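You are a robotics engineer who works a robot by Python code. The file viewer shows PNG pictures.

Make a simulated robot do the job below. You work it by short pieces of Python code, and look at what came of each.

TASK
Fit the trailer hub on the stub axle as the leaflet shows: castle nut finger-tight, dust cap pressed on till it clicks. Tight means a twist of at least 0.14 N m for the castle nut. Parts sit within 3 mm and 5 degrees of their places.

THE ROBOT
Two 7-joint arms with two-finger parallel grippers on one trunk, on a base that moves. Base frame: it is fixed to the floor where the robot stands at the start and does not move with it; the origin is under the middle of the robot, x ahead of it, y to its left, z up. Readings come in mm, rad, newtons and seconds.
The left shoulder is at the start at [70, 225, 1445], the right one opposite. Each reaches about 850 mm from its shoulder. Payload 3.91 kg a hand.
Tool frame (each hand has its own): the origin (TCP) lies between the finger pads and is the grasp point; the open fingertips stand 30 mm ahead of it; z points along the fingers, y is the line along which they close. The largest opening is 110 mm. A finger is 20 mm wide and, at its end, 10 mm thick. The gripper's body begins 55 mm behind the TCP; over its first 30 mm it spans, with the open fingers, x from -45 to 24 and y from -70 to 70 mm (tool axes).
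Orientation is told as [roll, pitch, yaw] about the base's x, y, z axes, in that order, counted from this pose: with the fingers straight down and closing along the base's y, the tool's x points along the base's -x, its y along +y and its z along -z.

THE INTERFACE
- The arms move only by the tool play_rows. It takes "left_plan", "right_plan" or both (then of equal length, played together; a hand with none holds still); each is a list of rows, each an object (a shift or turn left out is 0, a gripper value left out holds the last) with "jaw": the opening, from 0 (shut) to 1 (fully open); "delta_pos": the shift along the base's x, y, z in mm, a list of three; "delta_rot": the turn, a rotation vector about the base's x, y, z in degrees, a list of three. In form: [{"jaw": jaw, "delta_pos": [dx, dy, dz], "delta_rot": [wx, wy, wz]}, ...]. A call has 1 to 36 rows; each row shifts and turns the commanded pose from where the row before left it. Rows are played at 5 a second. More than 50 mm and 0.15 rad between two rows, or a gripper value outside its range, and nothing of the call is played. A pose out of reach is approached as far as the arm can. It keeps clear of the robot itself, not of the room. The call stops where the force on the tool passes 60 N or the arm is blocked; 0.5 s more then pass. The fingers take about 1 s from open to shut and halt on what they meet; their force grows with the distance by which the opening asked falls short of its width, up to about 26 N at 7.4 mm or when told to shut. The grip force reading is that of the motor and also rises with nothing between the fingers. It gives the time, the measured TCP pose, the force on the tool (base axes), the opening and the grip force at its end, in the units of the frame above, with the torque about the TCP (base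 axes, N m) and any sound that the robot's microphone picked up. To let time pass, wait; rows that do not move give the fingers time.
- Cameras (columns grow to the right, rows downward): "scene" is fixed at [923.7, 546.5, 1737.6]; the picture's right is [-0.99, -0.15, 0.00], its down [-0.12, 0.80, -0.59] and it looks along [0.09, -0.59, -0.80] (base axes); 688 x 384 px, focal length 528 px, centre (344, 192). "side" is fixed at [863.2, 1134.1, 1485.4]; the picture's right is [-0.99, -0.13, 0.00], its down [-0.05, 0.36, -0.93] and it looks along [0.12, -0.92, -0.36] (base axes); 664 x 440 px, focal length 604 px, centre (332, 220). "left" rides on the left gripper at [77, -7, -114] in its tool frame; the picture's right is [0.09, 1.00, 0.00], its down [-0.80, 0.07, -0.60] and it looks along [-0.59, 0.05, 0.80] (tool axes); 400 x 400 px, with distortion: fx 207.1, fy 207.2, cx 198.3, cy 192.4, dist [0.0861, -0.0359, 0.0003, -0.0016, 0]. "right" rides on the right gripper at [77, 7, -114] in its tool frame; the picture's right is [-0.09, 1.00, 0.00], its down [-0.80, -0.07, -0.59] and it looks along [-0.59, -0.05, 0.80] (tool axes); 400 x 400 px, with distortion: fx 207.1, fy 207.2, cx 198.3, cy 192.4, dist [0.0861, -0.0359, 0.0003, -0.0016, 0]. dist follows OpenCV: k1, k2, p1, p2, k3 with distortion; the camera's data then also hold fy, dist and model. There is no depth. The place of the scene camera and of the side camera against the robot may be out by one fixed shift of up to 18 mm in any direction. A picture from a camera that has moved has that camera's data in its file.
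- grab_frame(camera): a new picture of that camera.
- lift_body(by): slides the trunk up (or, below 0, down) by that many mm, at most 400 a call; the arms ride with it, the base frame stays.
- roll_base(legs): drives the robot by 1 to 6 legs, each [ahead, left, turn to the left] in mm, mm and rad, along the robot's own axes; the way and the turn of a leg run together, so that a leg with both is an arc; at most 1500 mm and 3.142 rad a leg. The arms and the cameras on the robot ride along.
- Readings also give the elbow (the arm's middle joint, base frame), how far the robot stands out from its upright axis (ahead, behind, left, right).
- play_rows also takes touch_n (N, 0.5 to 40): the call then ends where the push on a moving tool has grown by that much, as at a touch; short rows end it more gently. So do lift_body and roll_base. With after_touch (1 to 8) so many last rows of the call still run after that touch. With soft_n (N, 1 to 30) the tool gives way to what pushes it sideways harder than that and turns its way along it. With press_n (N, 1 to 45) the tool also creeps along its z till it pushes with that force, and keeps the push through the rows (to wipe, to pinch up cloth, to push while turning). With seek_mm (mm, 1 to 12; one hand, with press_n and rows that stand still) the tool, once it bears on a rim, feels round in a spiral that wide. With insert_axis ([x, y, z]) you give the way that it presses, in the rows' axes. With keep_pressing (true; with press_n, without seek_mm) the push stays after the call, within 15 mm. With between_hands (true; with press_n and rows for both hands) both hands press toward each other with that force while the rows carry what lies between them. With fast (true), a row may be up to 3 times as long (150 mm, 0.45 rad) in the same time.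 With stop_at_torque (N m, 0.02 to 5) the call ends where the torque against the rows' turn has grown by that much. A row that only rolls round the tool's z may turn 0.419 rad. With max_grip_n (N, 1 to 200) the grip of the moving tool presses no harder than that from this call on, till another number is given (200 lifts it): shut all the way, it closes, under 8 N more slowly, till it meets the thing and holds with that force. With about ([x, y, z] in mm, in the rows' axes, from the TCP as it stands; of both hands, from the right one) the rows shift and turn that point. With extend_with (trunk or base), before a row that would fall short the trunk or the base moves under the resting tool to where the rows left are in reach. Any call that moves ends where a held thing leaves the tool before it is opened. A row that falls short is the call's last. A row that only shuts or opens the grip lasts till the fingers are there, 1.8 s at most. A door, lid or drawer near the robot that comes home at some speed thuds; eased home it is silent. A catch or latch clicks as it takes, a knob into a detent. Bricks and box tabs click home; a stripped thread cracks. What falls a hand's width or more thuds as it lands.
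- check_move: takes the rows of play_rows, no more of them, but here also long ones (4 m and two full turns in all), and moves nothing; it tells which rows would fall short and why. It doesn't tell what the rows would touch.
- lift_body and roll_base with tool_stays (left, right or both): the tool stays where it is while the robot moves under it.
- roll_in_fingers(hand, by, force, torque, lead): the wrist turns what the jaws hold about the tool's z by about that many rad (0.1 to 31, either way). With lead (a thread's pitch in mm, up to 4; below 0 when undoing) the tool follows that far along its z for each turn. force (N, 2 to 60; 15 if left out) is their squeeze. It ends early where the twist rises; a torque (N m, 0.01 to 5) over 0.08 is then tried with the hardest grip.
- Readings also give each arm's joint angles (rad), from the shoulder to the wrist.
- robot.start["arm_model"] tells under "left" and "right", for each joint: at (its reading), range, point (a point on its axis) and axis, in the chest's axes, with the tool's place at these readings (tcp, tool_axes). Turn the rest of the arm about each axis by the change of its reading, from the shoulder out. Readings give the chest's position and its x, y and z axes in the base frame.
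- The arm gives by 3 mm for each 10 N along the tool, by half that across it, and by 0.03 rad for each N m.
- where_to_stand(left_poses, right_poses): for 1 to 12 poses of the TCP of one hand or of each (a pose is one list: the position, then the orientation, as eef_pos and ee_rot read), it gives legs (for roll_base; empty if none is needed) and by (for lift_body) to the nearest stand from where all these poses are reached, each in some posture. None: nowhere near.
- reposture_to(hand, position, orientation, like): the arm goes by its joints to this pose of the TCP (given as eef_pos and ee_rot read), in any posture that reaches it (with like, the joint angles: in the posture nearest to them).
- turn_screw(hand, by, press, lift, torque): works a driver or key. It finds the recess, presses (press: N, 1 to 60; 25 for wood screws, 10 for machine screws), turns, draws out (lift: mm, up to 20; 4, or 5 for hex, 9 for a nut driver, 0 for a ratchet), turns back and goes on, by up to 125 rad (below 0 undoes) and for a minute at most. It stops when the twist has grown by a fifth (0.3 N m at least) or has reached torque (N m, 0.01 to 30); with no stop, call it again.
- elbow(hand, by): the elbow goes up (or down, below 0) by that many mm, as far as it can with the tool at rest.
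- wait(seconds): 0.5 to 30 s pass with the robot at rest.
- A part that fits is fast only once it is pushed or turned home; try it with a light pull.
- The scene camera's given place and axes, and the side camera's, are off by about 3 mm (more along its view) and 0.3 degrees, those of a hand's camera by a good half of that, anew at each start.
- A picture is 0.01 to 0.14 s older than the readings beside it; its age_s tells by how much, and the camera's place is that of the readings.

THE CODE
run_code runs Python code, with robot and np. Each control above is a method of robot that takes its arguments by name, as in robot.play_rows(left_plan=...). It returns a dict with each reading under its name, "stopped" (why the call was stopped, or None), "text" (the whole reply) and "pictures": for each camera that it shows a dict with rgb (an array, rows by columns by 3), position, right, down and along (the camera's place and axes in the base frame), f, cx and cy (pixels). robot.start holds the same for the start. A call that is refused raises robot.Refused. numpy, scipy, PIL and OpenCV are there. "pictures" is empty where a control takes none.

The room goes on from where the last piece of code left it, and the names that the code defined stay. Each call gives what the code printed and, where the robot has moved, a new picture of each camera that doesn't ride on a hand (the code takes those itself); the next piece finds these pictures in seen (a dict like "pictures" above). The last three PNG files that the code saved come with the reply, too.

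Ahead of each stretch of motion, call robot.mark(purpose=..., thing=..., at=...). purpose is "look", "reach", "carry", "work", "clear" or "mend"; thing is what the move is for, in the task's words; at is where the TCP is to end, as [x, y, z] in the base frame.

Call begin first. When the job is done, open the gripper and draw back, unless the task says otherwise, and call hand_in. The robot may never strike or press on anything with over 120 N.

Request:
begin()

```text
The code runs in /workdir/runs/start0.
time: 0.0
left_eef_pos: [454.4, 158.1, 1012.9]
left_ee_rot: [0.0, 0.003, -0.001]
left_force: [-0.7, -0.5, -0.5]
left_torque: [0.03, 0.01, -0.01]
left_opening: 110.2
left_grip_force: 0.0
left_joint angles: [0.066, -0.164, 0.075, 1.712, -0.723, -1.826, 0.641]
left_elbow: [109.1, 178.1, 1150.5]
right_eef_pos: [492.9, -170.1, 1140.5]
right_ee_rot: [-0.002, 0.003, 0.0]
right_force: [-0.6, 0.8, 0.0]
right_torque: [-0.02, -0.01, 0.01]
right_opening: 109.9
right_grip_force: 0.0
right_joint angles: [1.56, 0.672, -1.679, 1.66, -1.456, -0.019, 2.559]
right_elbow: [316.9, -394.5, 1438.3]
trunk travel left (down, up): [-940.0, 0.0]
robot x, y, heading: [-0.2, -0.6, 0.003]
stands out: [549.0, 265.0, 287.0, 467.0]
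chest position: [5.2, -0.5, 1444.9]
chest axes: [[1.0, 0.0, -0.0039], [0.0, 1.0, 0.0006], [0.0039, -0.0006, 1.0]]
at 0 s; pictures: scene, side
```

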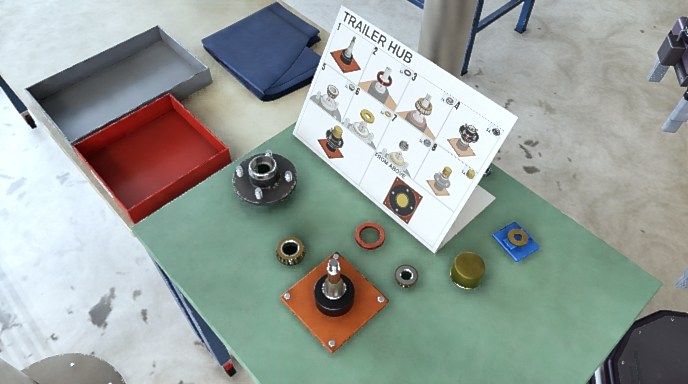

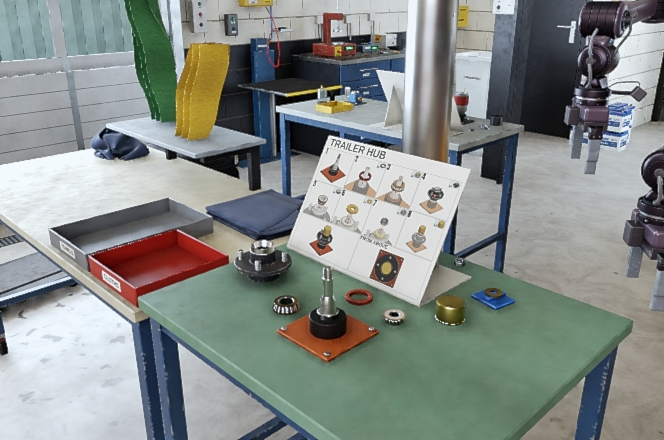

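```python
from PIL import Image
import cv2, json
print(robot.start.keys())
print(robot.start['arm_model'])
P=robot.start['pictures']
for k,v in P.items():
    print(k,{a:b for a,b in v.items() if a!='rgb'})
def crop(img,box,s,name):
    im=Image.fromarray(img).crop(box)
    im=im.resize((int(im.width*s),int(im.height*s)),Image.LANCZOS); im.save(name)
crop(P['scene']['rgb'],(280,0,530,260),4.5,'a.png')
crop(P['side']['rgb'],(280,125,480,315),5.5,'b.png')
l=robot.grab_frame(camera='left'); r=robot.grab_frame(camera='right')
print(l.keys(), l['text'])
Image.fromarray(np.hstack([l['pictures']['left']['rgb'],r['pictures']['right']['rgb']])).resize((1600,800),Image.LANCZOS).save('c.png')
```

```text
dict_keys(['stopped', 'text', 'time', 'left_eef_pos', 'left_ee_rot', 'left_force', 'left_torque', 'left_opening', 'left_grip_force', 'left_joint angles', 'left_elbow', 'right_eef_pos', 'right_ee_rot', 'right_force', 'right_torque', 'right_opening', 'right_grip_force', 'right_joint angles', 'right_elbow', 'trunk travel left (down, up)', 'robot x, y, heading', 'stands out', 'chest position', 'chest axes', 'pictures', 'arm_model'])
{'left': {'at': [0.0658, -0.16354, 0.07453, 1.71287, -0.72187, -1.82596, 0.64054], 'range': [[-1.15192, 2.96706], [-0.40143, 2.56563], [-2.56563, 2.56563], [0.03491, 2.51327], [-1.46608, 1.46608], [-2.00713, 2.00713], [-3.00197, 3.00197]], 'point': [[64.3, 155.9, 0.4], [64.3, 225.9, 0.3], [70.5, 211.2, -88.3], [104.9, 178.3, -293.8], [387.2, 202.6, -257.2], [445.3, 159.3, -237.9], [445.6, 159.3, -292.9]], 'axis': [[0.0, -1.0, 0.0006], [0.9976, 0.0, 0.0697], [-0.0688, 0.1634, 0.9842], [0.063, -0.9838, 0.1677], [-0.209, 0.1513, 0.9661], [-0.5975, -0.8018, -0.0037], [-0.0068, 0.0005, 1.0]], 'slides': [False, False, False, False, False, False, False], 'tcp': [446.6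, 159.2, -427.9], 'tool_axes': [[-1.0, -0.0001, -0.0068], [-0.0001, 1.0, -0.0005], [0.0068, -0.0005, -1.0]]}, 'right': {'at': [1.5612, 0.67195, -1.67901, 1.65981, -1.45613, -0.0199, 2.55813], 'range': [[-1.15192, 2.96706], [-0.40143, 2.56563], [-2.56563, 2.56563], [0.03491, 2.51327], [-1.46608, 1.46608], [-2.00713, 2.00713], [-3.00197, 3.00197]], 'point': [[64.3, -154.1, 0.5], [64.3, -224.1, 0.6], [134.8, -280.1, 0.2], [311.5, -395.3, -2.9], [483.9, -169.7, -34.9], [483.1, -168.9, -109.9], [483.5, -169.0, -164.9]], 'axis': [[0.0, -1.0, 0.0006], [-0.0057, -0.0006, -1.0], [0.7826, -0.6225, -0.0041], [0.0729, 0.0851, 0.9937], [0.8344, -0.5509, -0.0141], [0.551, 0.8345, 0.0033], [0.0066, -0.0005, -1.0]], 'slides': [False, False, False, False, False, False, False], 'tcp': [484.4, -169.0, -299.9], 'tool_axes': [[-1.0, 0.0001, -0.0066], [0.0001, 1.0, -0.0005], [0.0066, -0.0005, -1.0]]}}
scene {'position': array([ 923.7,  546.5, 1737.6]), 'right': array([-0.9889, -0.1489,  0.    ]), 'down': array([-0.1197,  0.7954, -0.5941]), 'along': array([ 0.0884, -0.5875, -0.8044]), 'f': 527.5, 'cx': 344.0, 'cy': 192.0, 'age_s': 0.027}
right {'position': array([ 416.6, -166.2, 1253.8]), 'right': array([8.89e-02, 9.96e-01, 4.00e-04]), 'down': array([ 0.8015, -0.0717,  0.5937]), 'along': array([ 0.5913, -0.0524, -0.8047]), 'f': 207.1, 'cx': 198.3, 'cy': 192.4, 'fy': 207.2, 'dist': array([ 0.0861, -0.0359,  0.0003, -0.0016,  0.    ]), 'model': 'radial', 'age_s': 0.022}
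left {'position': array([ 378.6,  151.4, 1127.3]), 'right': array([-0.0872,  0.9962,  0.0027]), 'down': array([0.8018, 0.0686, 0.5937]), 'along': array([ 0.5913,  0.0539, -0.8047]), 'f': 207.1, 'cx': 198.3, 'cy': 192.4, 'fy': 207.2, 'dist': array([ 0.0861, -0.0359,  0.0003, -0.0016,  0.    ]), 'model': 'radial', 'age_s': 0.055}
side {'position': array([ 863.2, 1134.1, 1485.4]), 'right': array([-0.992 , -0.1263,  0.    ]), 'down': array([-0.0458,  0.3599, -0.9319]), 'along': array([ 0.1177, -0.9244, -0.3628]), 'f': 604.4, 'cx': 332.0, 'cy': 220.0, 'age_s': 0.052}
dict_keys(['stopped', 'text', 'taken', 'pictures']) taken
at 0 s; pictures: a.png, b.png, c.png
```

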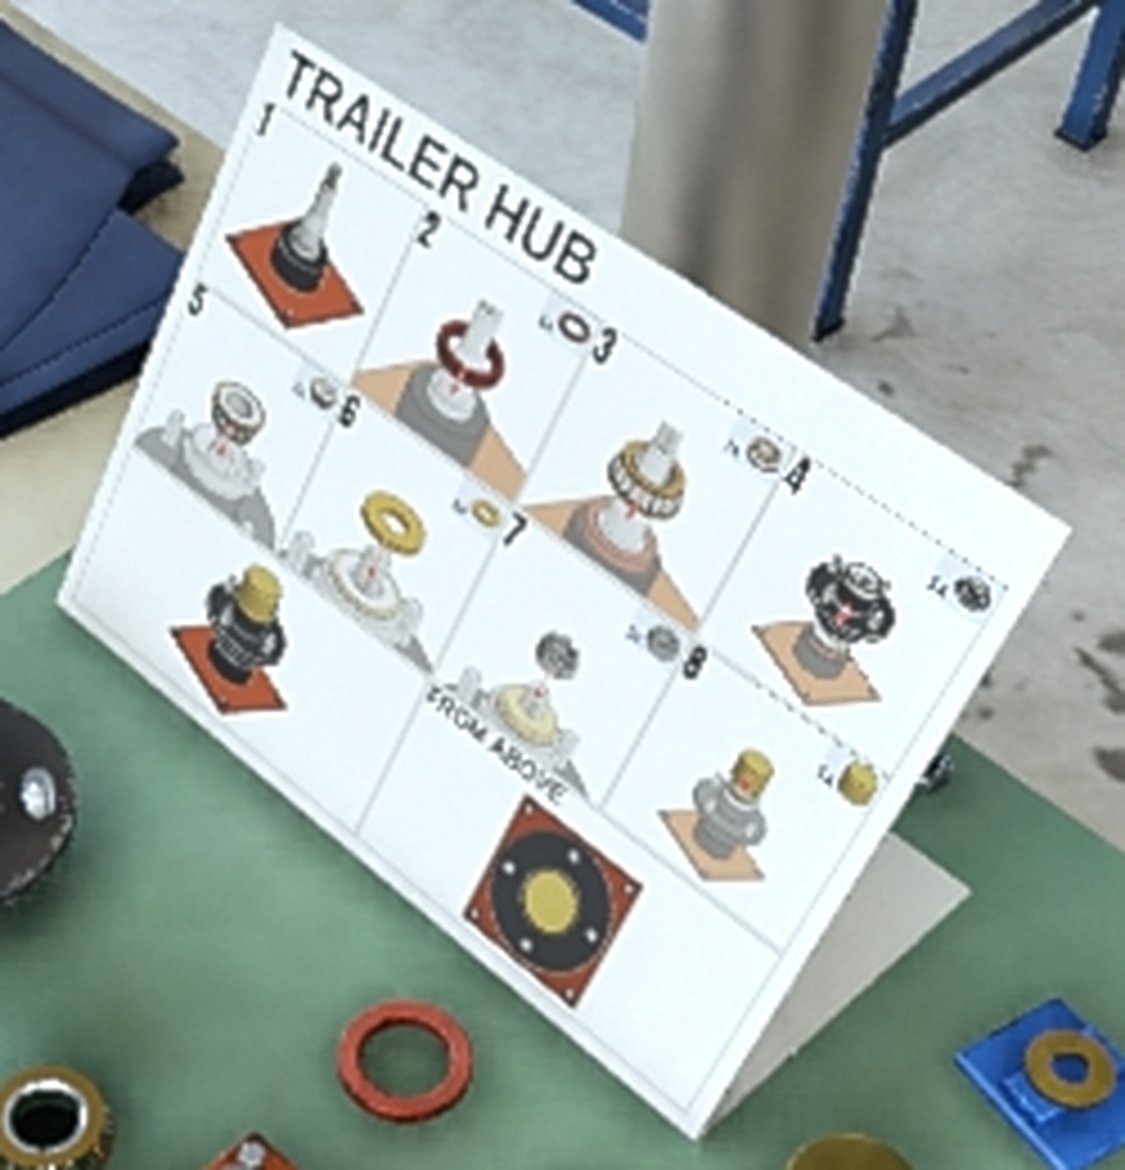

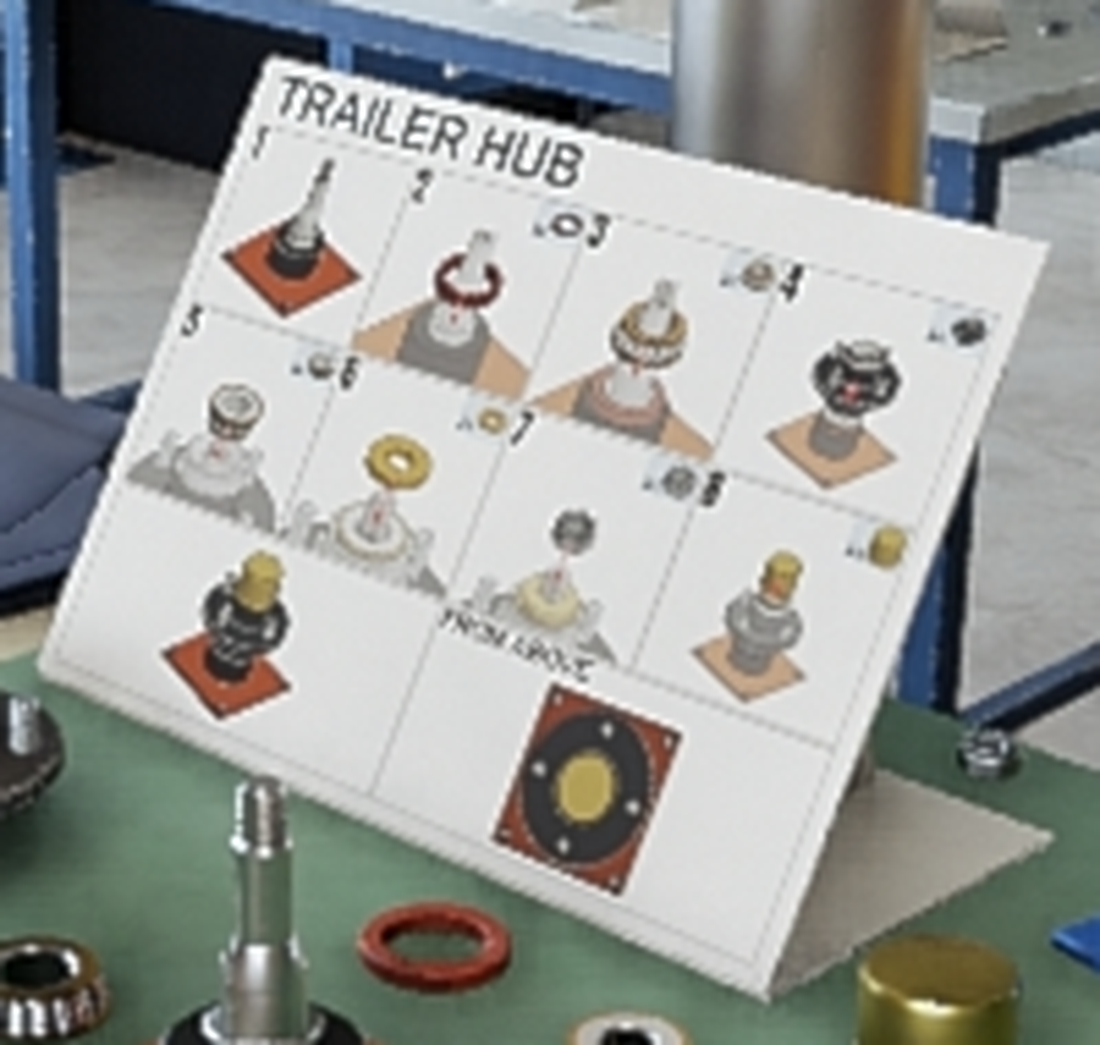

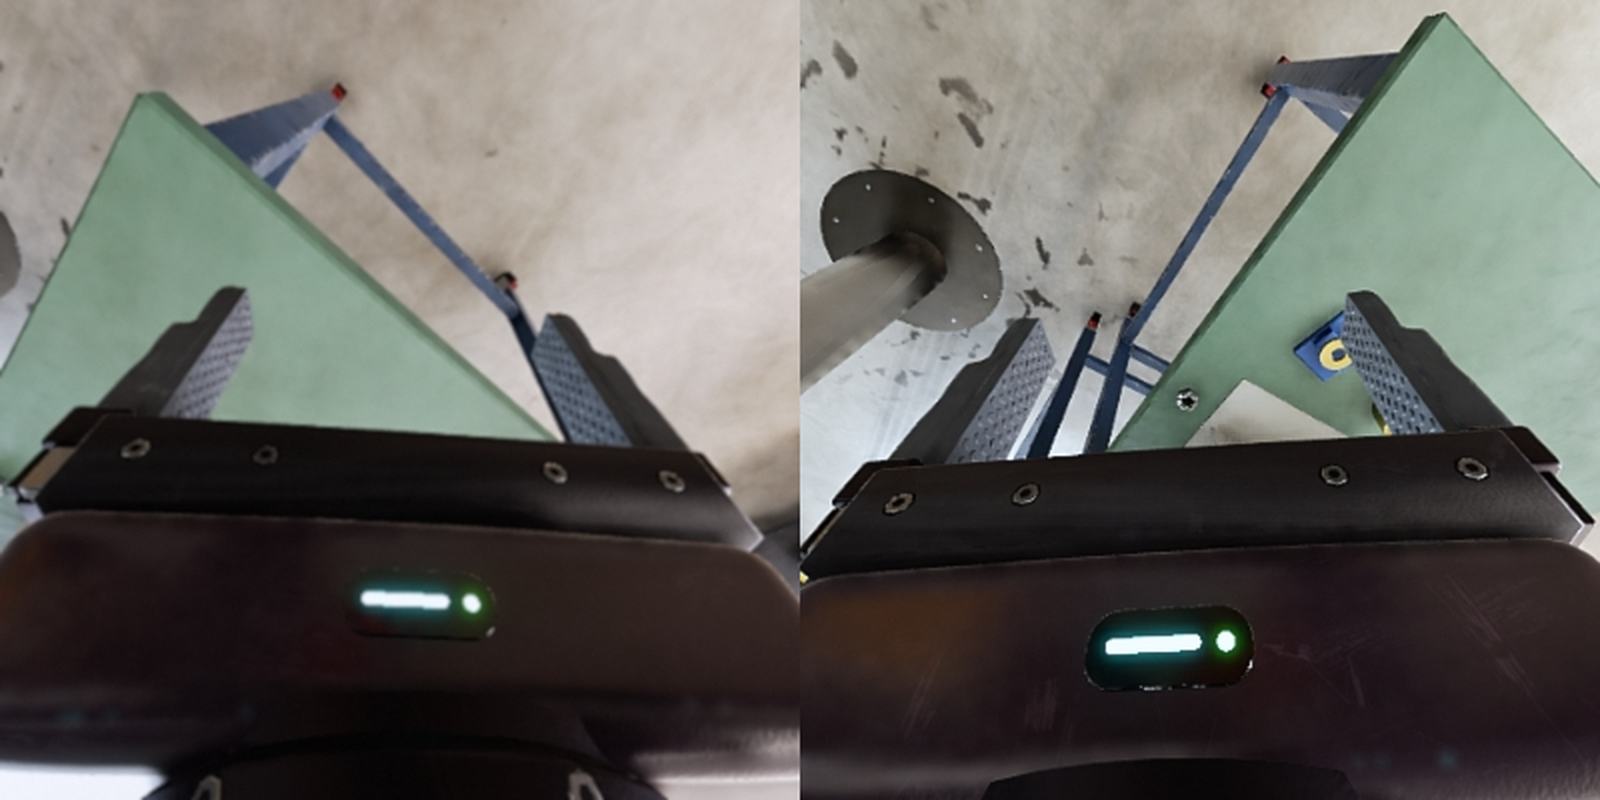

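```python
def avg(cam,n=8):
    fs=[robot.grab_frame(camera=cam)['pictures'][cam] for i in range(n)]
    d=dict(fs[-1]); d['rgb']=np.mean([f['rgb'].astype(float) for f in fs],0).round().astype(np.uint8); return d
S0=avg('scene'); D0=avg('side'); R0=avg('right'); L0=avg('left')
def grid(img,box,s,name,step=10):
    from PIL import ImageDraw
    im=Image.fromarray(img).crop(box); im=im.resize((int(im.width*s),int(im.height*s)),Image.BICUBIC)
    d=ImageDraw.Draw(im)
    for x in range((box[0]//step+1)*step,box[2],step):
        X=(x-box[0]+.5)*s; d.line([(X,0),(X,8)],fill=(255,255,0)); d.text((X+2,8),str(x),fill=(255,255,0))
    for y in range((box[1]//step+1)*step,box[3],step):
        Y=(y-box[1]+.5)*s; d.line([(0,Y),(8,Y)],fill=(255,255,0)); d.text((10,Y-5),str(y),fill=(255,255,0))
    im.save(name)
grid(S0['rgb'],(220,140,400,360),6,'a.png')
grid(D0['rgb'],(225,230,415,370),7,'b.png')
grid(S0['rgb'],(380,155,550,300),7,'c.png')
```

```text
at 0 s; pictures: a.png, b.png, c.png
```

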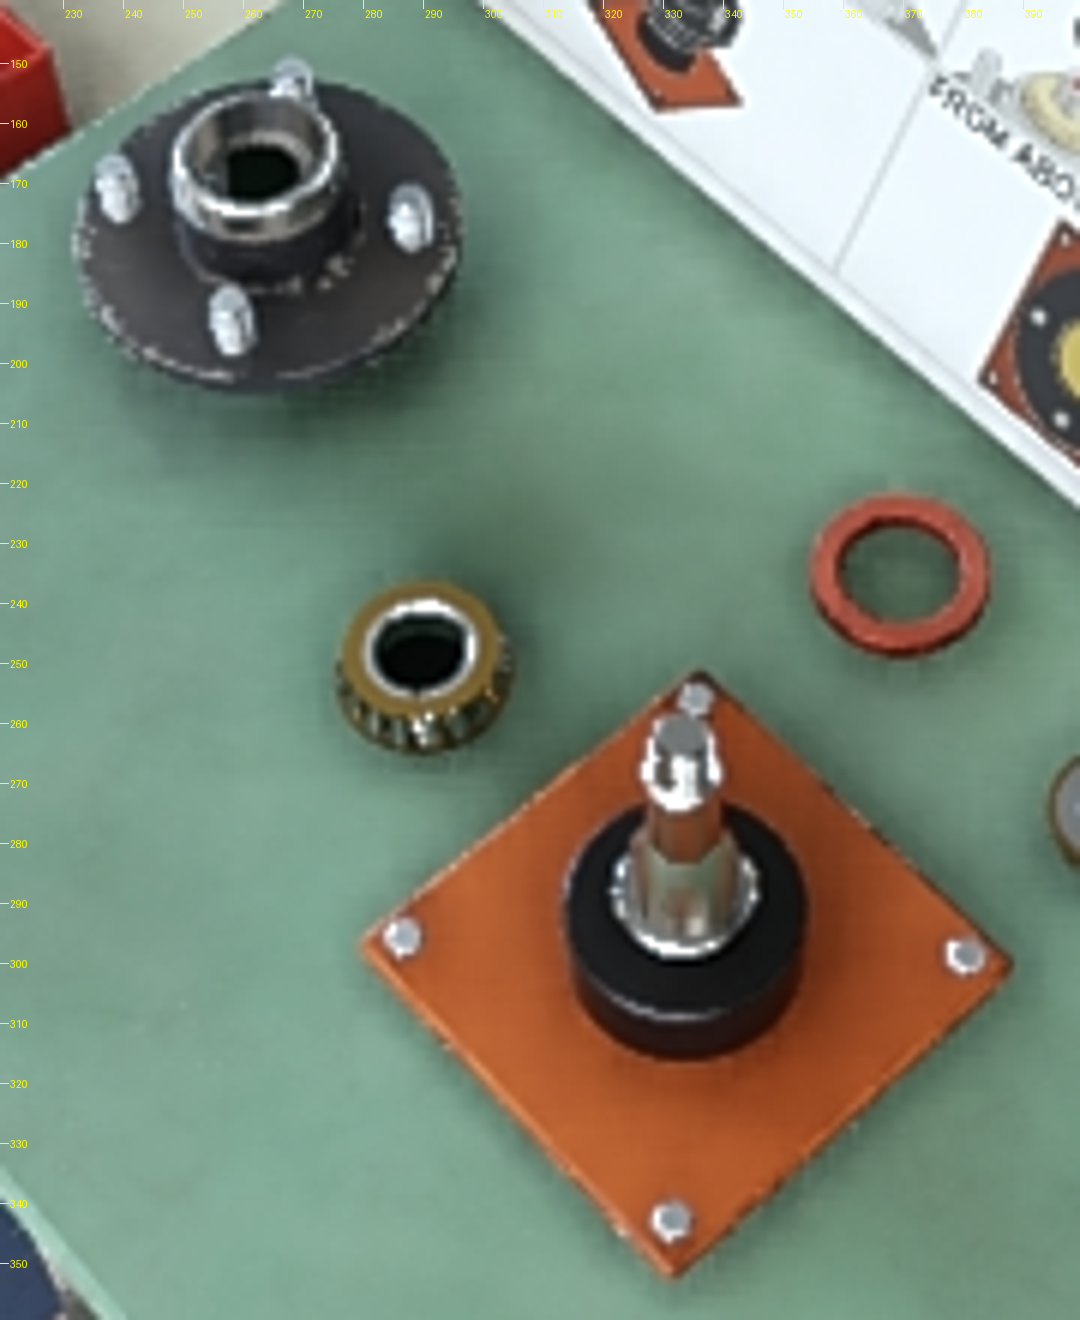

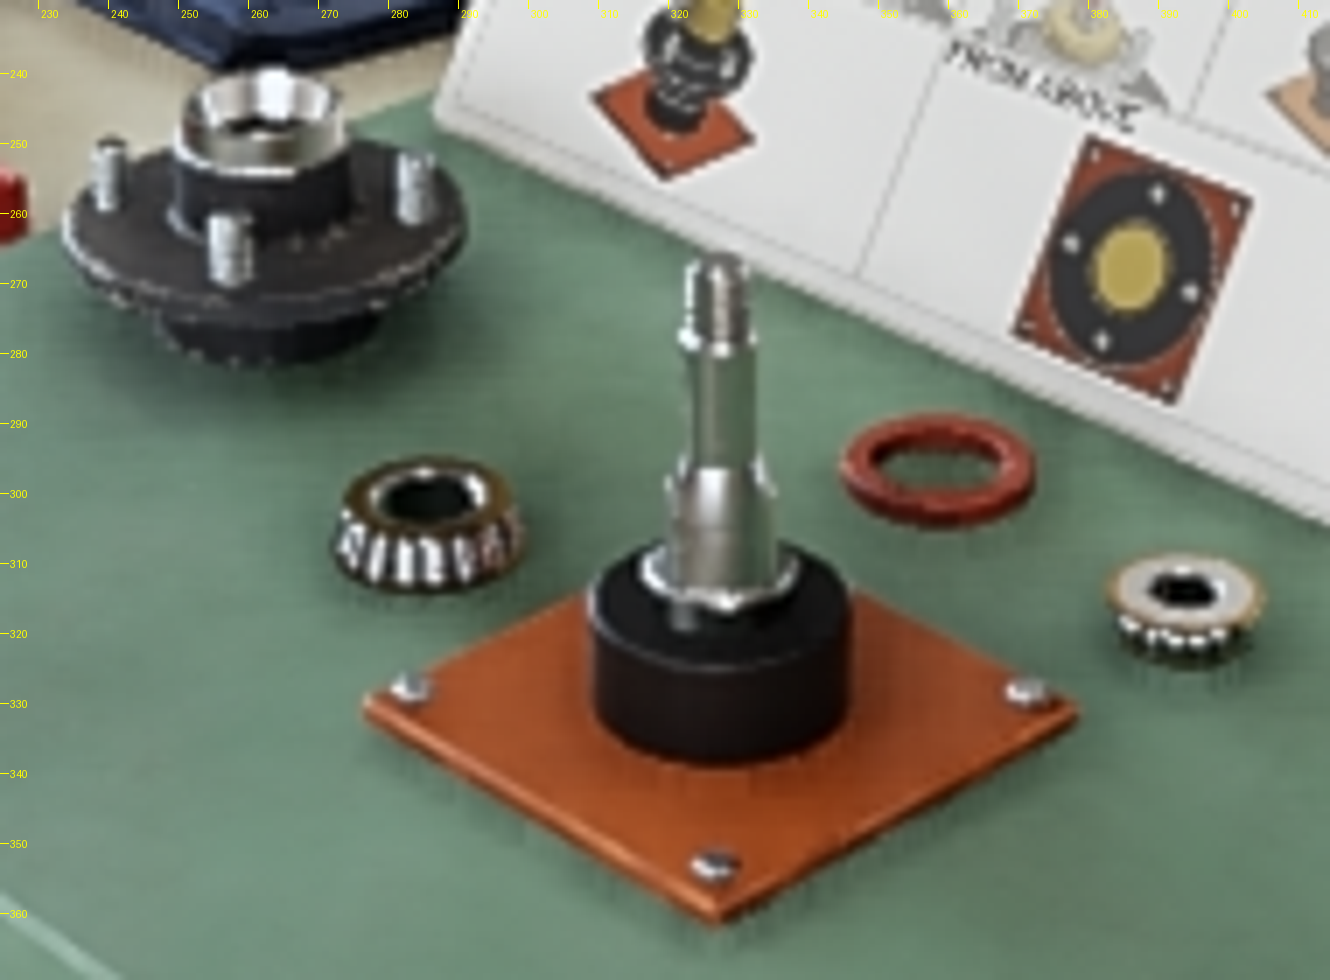

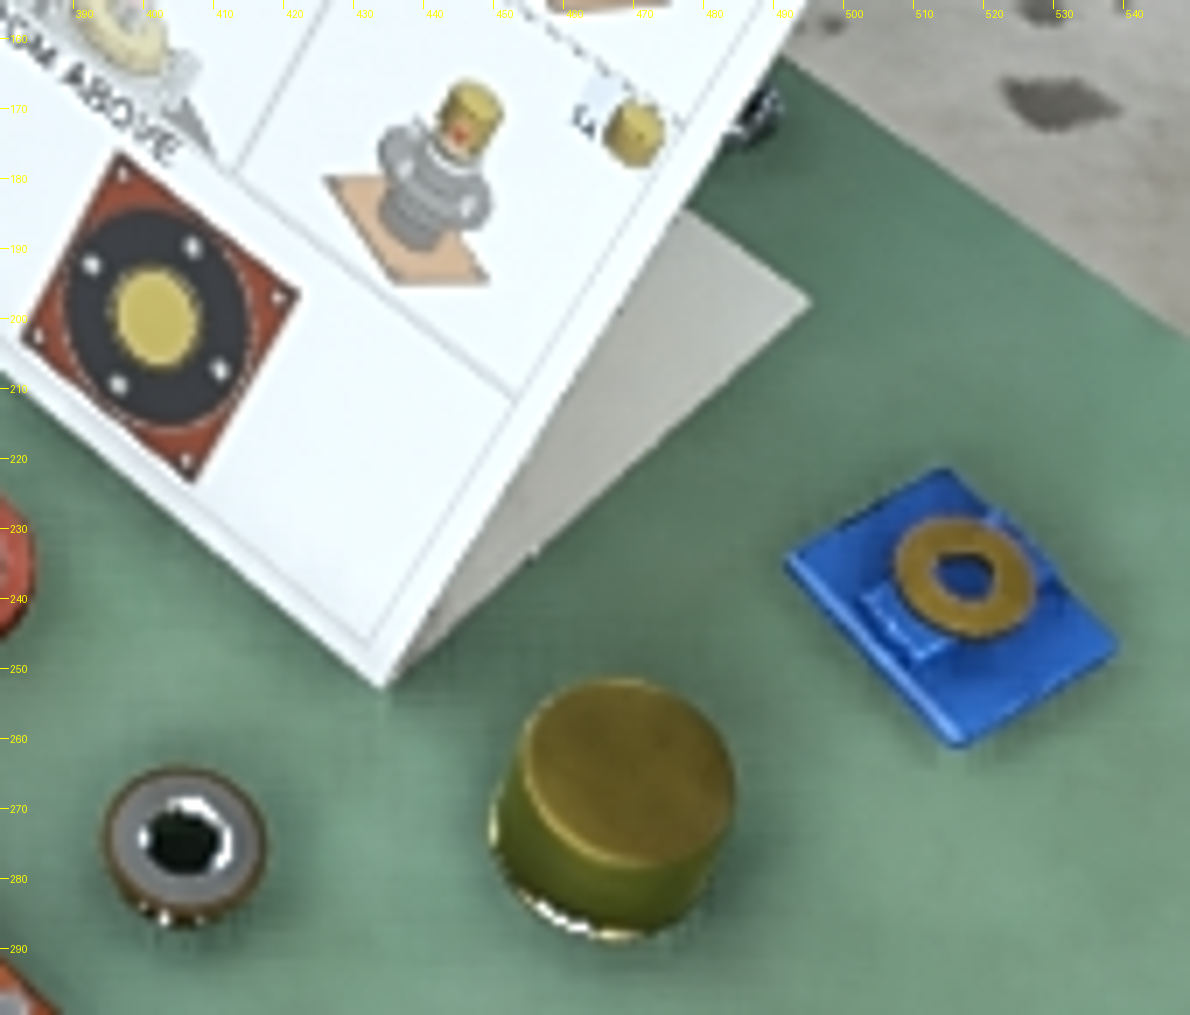

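```python
def ray(c,u,v):
    if 'dist' in c:
        K=np.array([[c['f'],0,c['cx']],[0,c['fy'],c['cy']],[0,0,1]])
        x,y=cv2.undistortPoints(np.array([[[u,v]]],float),K,np.array(c['dist']))[0,0]
    else: x,y=(u-c['cx'])/c['f'],(v-c['cy'])/c['f']
    d=x*c['right']+y*c['down']+c['along']; return np.array(c['position']),d/np.linalg.norm(d)
def proj(c,p):
    p=np.atleast_2d(p)-c['position']; z=p@c['along']; x=p@c['right']/z; y=p@c['down']/z
    if 'dist' in c:
        k1,k2,p1,p2,k3=c['dist']; r2=x*x+y*y; k=1+k1*r2+k2*r2**2+k3*r2**3
        x,y=x*k+2*p1*x*y+p2*(r2+2*x*x), y*k+p1*(r2+2*y*y)+2*p2*x*y
    return np.stack([c['cx']+c['f']*x,c['cy']+c.get('fy',c['f'])*y],-1)
def tri(*obs):
    A=np.zeros((3,3));b=np.zeros(3);R=[]
    for c,u,v in obs:
        o,d=ray(c,u,v);M=np.eye(3)-np.outer(d,d);A+=M;b+=M@o;R.append((o,M))
    p=np.linalg.solve(A,b); return p,[round(float(np.linalg.norm(M@(p-o))),1) for o,M in R]
def onz(c,u,v,z):
    o,d=ray(c,u,v); return o+d*(z-o[2])/d[2]
np.set_printoptions(precision=1,suppress=True,linewidth=160)
A=lambda x,y:(S0,220+x/6,140+y/6)
B=lambda x,y:(D0,225+x/7,230+y/7)
C=lambda x,y:(S0,380+x/7,155+y/7)
for n,o in dict(boltL=(A(402,936),B(410,686)),boltR=(A(965,954),B(1027,689)),boltF=(A(671,1219),B(714,863)),tip=(A(681,734),B(717,262)),
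   cornerF=(A(674,1272),B(717,912)),cornerR=(A(1013,961),B(1079,706)),cornerL=(A(360,942),B(362,701)),
   seal=(A(900,570),B(938,459)),inner=(A(423,647),B(429,496)),hubtop=(A(257,153),B(262,103)),outer=(C(185,840),B(1186,590))).items():
    print(n,*tri(*o))
grid(D0['rgb'],(410,240,530,335),10,'a.png')
grid(S0['rgb'],(490,215,545,265),16,'b.png',5)
grid(R0['rgb'],(170,140,310,230),9,'c.png')
for n,o in dict(tabR=((S0,661,283),(D0,633,321)),tabL=((S0,132,227),(D0,138,297)),leafTL=((S0,342,5),(D0,329,135.5)),leafTR=((S0,518,117),(D0,471,169)),leafBR=((S0,434.5,253),(D0,420,306.5)),leafBL=((S0,293,134),(D0,287,246))).items():
    print(n,*tri(*o))
```

```text
boltL [1081.8  160.   878.8] [1.9, 1.9]
boltR [916.5 140.9 878.9] [2.6, 2.6]
boltF [989.3 232.2 878. ] [2.3, 2.3]
tip [ 998.4  150.4 1006.3] [1.5, 1.5]
cornerF [986.6 244.9 872.2] [2.1, 2.1]
cornerR [902.3 138.3 873. ] [2.5, 2.5]
cornerL [1094.7  161.6  874.1] [1.8, 1.8]
seal [951.4  11.6 877.3] [2.4, 2.4]
inner [1094.9   66.4  884.9] [1.8, 1.8]
hubtop [1174.5  -71.8  945.4] [1.4, 1.4]
outer [875.6  89.1 882.5] [2.9, 2.9]
tabR [409.3  25.1 863. ] [5.8, 5.8]
tabL [1417.1   55.9  865.9] [0.3, 0.3]
leafTL [1059.2 -336.1 1134.5] [1.2, 1.2]
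leafTR [ 734.5  -84.5 1132.5] [3.5, 3.5]
leafBR [825.5  27.7 868.9] [3.6, 3.6]
leafBL [1150.9 -221.6  878.3] [2.0, 2.0]
at 0 s; pictures: a.png, b.png, c.png
```

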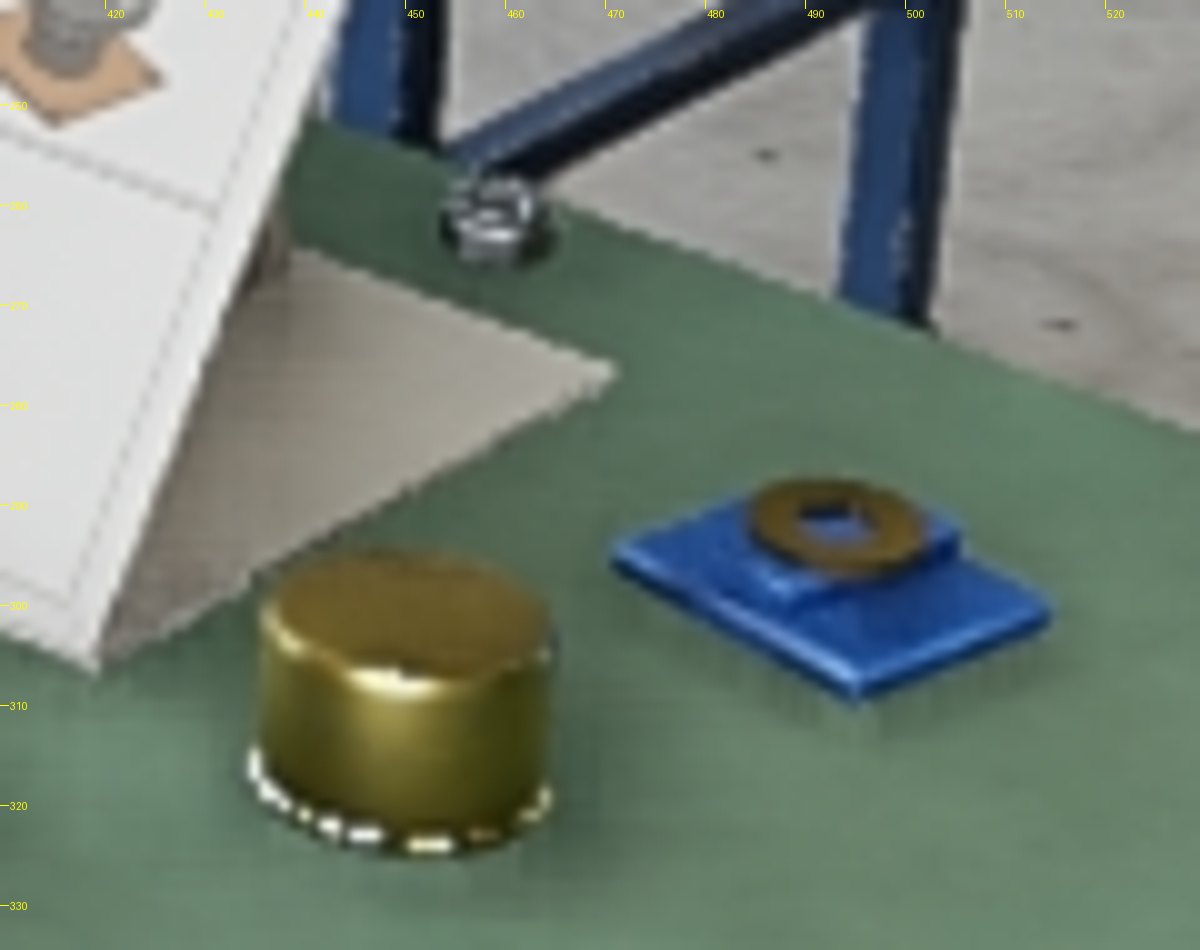

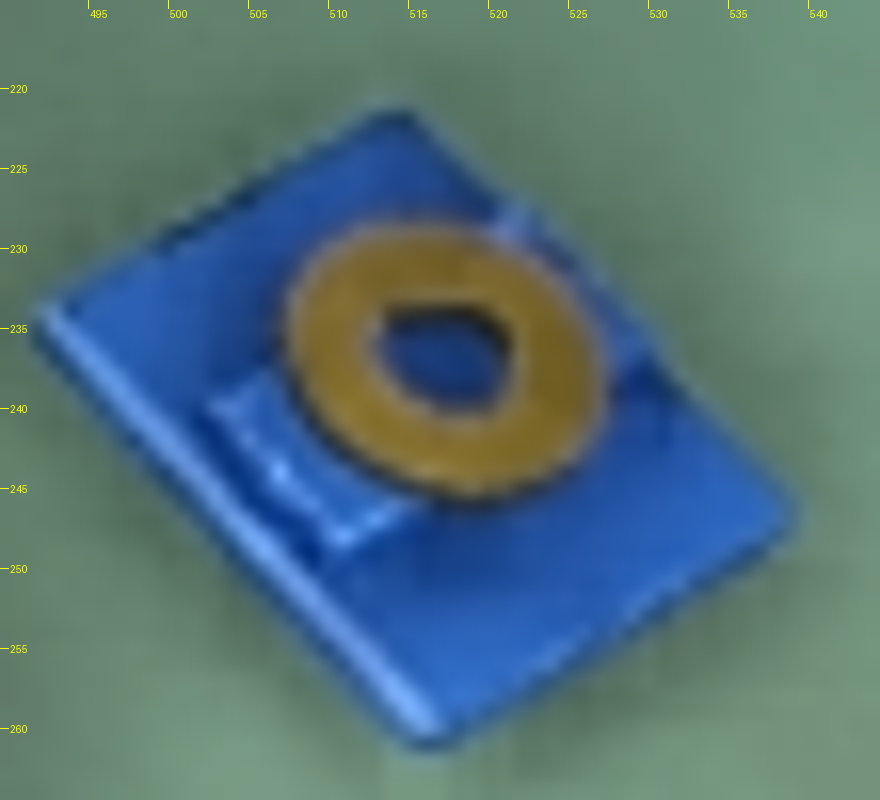

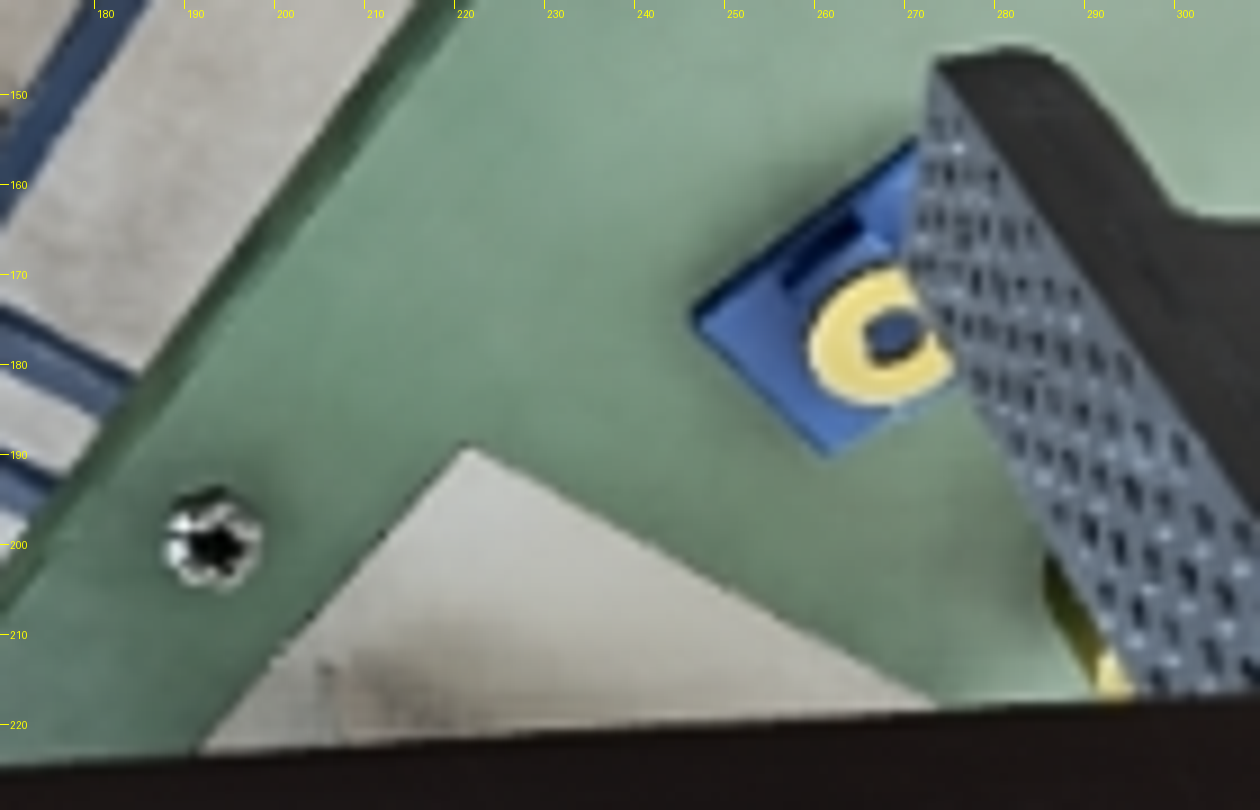

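```python
E=lambda x,y:(D0,410+x/10,240+y/10)
F=lambda x,y:(S0,490+x/16,215+y/16)
G=lambda x,y:(R0,170+x/9,140+y/9)
for n,o in dict(washer=(F(446,358),E(838,524)),washer3=(F(446,358),E(838,524),G(890,337)),nut=(E(495,203),G(213,545)),leafbase=(C(812,300),E(622,372)),leafbase3=(C(812,300),E(622,372),G(468,445)),
  cap=(C(628,772),E(405,610)),blueC=(F(400,106),G(692,322)),blueC2=(F(40,312),G(829,458)),blueC2b=(F(40,312),E(612,552))).items():
    print(n,*tri(*o))
print(tri((R0,(1445-800)/2,13/2),(L0,139/2,95/2)))
def top(c,z,x0,x1,y0,y1,s):
    xs=np.arange(x1,x0,-s); ys=np.arange(y1,y0,-s)
    X,Y=np.meshgrid(xs,ys,indexing='ij'); Pn=np.stack([X.ravel(),Y.ravel(),np.full(X.size,z)],1)
    uv=proj(c,Pn); uv[((Pn-c['position'])@c['along'])<0]=-100
    uv=uv.reshape(*X.shape,2).astype(np.float32)-.5
    return cv2.remap(c['rgb'],uv[...,0],uv[...,1],cv2.INTER_CUBIC)
def topg(c,z,x0,x1,y0,y1,s,step):
    im=top(c,z,x0,x1,y0,y1,s).copy()
    for x in np.arange(np.ceil(x0/step)*step,x1,step):
        r=int((x1-x)/s); cv2.line(im,(0,r),(12,r),(255,255,0)); cv2.putText(im,'%d'%x,(14,r+4),0,.4,(255,255,0))
    for y in np.arange(np.ceil(y0/step)*step,y1,step):
        r=int((y1-y)/s); cv2.line(im,(r,0),(r,12),(255,255,0)); cv2.putText(im,'%d'%y,(r-10,24),0,.4,(255,255,0))
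        for x in np.arange(np.ceil(x0/step)*step,x1,step): cv2.circle(im,(r,int((x1-x)/s)),1,(255,255,0))
    return im
Image.fromarray(np.hstack([topg(c,866,0,1800,-900,900,2,200) for c in (S0,D0)])).save('a.png')
Image.fromarray(np.vstack([np.hstack([topg(c,0,-400,2000,-1200,1200,4,200) for c in cs]) for cs in ((S0,D0),(L0,R0))])).save('b.png')
```

```text
washer [673.4 -19.2 886.6] [3.6, 3.6]
washer3 [669.8 -33.7 874.3] [6.4, 5.7, 2.6]
nut [ 724.7 -205.3  869.6] [2.4, 2.4]
leafbase [ 707.9 -119.2  869.9] [3.9, 3.9]
leafbase3 [ 704.8 -133.8  858.4] [6.3, 5.4, 2.1]
cap [767.5  66.1 906.8] [2.6, 2.6]
blueC [672.6 -78.1 854.1] [1.3, 1.3]
blueC2 [717.7 -40.5 854.6] [1.4, 1.4]
blueC2b [717.6 -27.8 872.5] [3.4, 3.4]
(array([403.4,  14.6, 844.9]), [0.4, 0.4])
at 0 s; pictures: a.png, b.png
```

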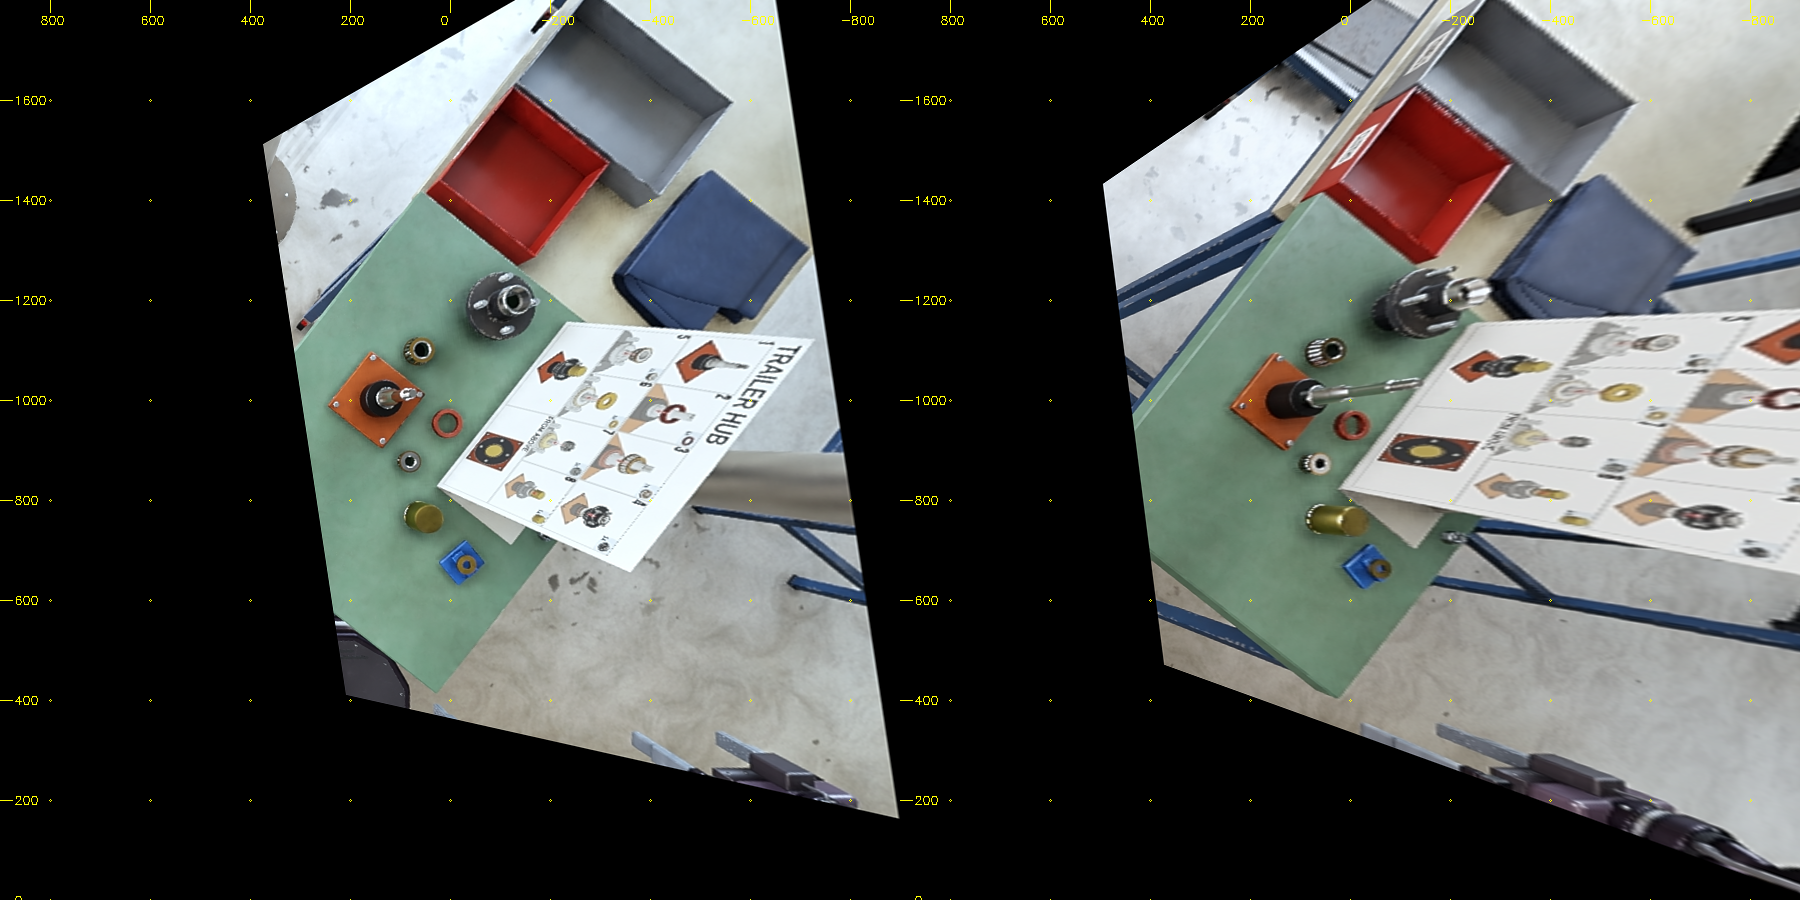

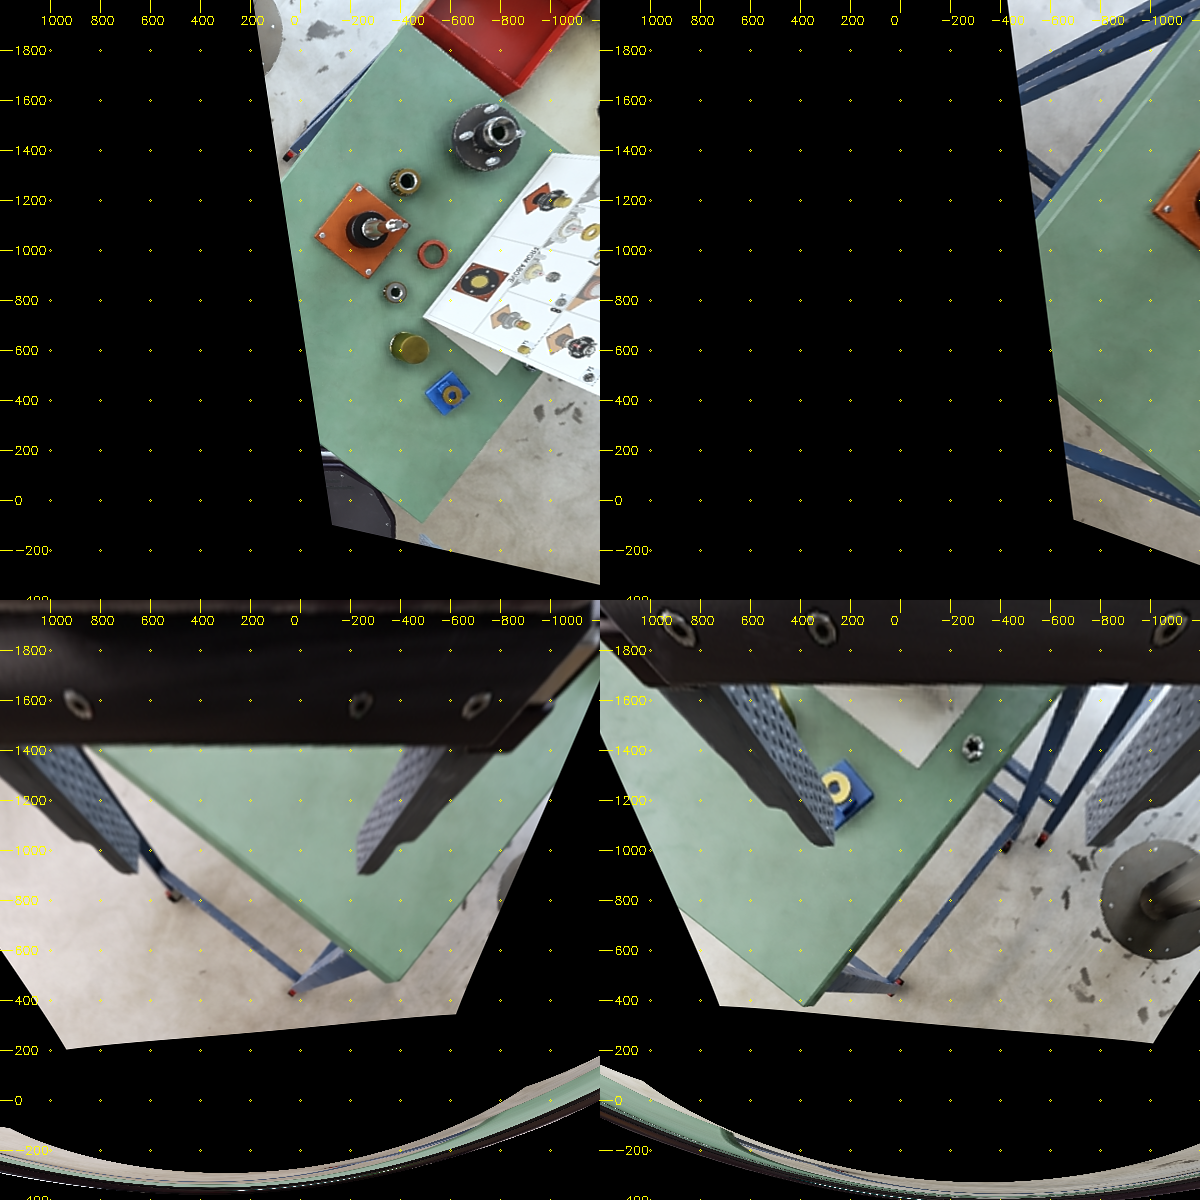

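```python
from scipy.spatial.transform import Rotation as Rot
from scipy.optimize import least_squares
AM=robot.start['arm_model']
def fk(h,q,pts=False):
    m=AM[h]; R=np.eye(3); t=np.zeros(3); out=[]
    for i in range(7):
        p=np.array(m['point'][i]); a=np.array(m['axis'][i]); a=a/np.linalg.norm(a)
        out.append(R@p+t)
        Ri=cv2.Rodrigues(a*(q[i]-m['at'][i]))[0]
        t=t+R@(p-Ri@p); R=R@Ri
    T=R@np.array(m['tcp'])+t; Rt=R@np.array(m['tool_axes']).T
    return (T,Rt,np.array(out)) if pts else (T,Rt)
R00=np.diag([-1.,1,-1])
def Rtool(rpy): return Rot.from_euler('xyz',rpy).as_matrix()@R00
U=np.array([.797,-.604]);V=np.array([.604,.797]);O=np.array([403,13.])
tb=lambda p:np.array([(np.array(p[:2])-O)@U,(np.array(p[:2])-O)@V])
wd=lambda u,v:O+u*U+v*V
grid(S0['rgb'],(580,270,688,384),8,'a.png')
grid(D0['rgb'],(540,0,664,330),3.5,'b.png')
def wts(**k):
    try:
        r=robot.where_to_stand(**k); print(r['text']); 
        return r
    except Exception as e: print('ERR',e)
yb=np.radians(52.8)
r=wts(right_poses=[[725,-205,885,0,0,yb]]); print({k:v for k,v in r.items() if k!='text'})
yf=yb-np.pi
parts=dict(axle=[998,138,1030],seal=[950,0,885],inner=[1094,54,885],hub=[1174,-84,935],outer=[875,77,885],washer=[673,-32,895],cap=[767,54,895])
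wts(left_poses=[p+[0,0,yf] for p in parts.values()])
wts(right_poses=[p+[0,0,yf] for p in parts.values()])
wts(left_poses=[p+[0,0,yf] for k,p in parts.items() if k not in('washer',)])
wts(left_poses=[p+[0,0,yf] for k,p in parts.items() if k in('hub',)])
```

```text
legs: [[75.0, 0.0, 0.0], [0.0, 0.0, 0.262]]
by: -300.0
{'stopped': None, 'legs': [[75.0, 0.0, 0.0], [0.0, 0.0, 0.262]], 'by': -300.0, 'pictures': {}}
legs: [[525.0, -450.0, 0.0], [0.0, 0.0, -0.524]]
by: -300.0
legs: [[450.0, -375.0, 0.0], [0.0, 0.0, 1.571]]
by: -300.0
legs: [[525.0, -450.0, 0.0], [0.0, 0.0, -0.524]]
by: -300.0
legs: [[600.0, -525.0, 0.0], [0.0, 0.0, -0.262]]
by: -200.0
at 0 s; pictures: scene, side, a.png, b.png
```

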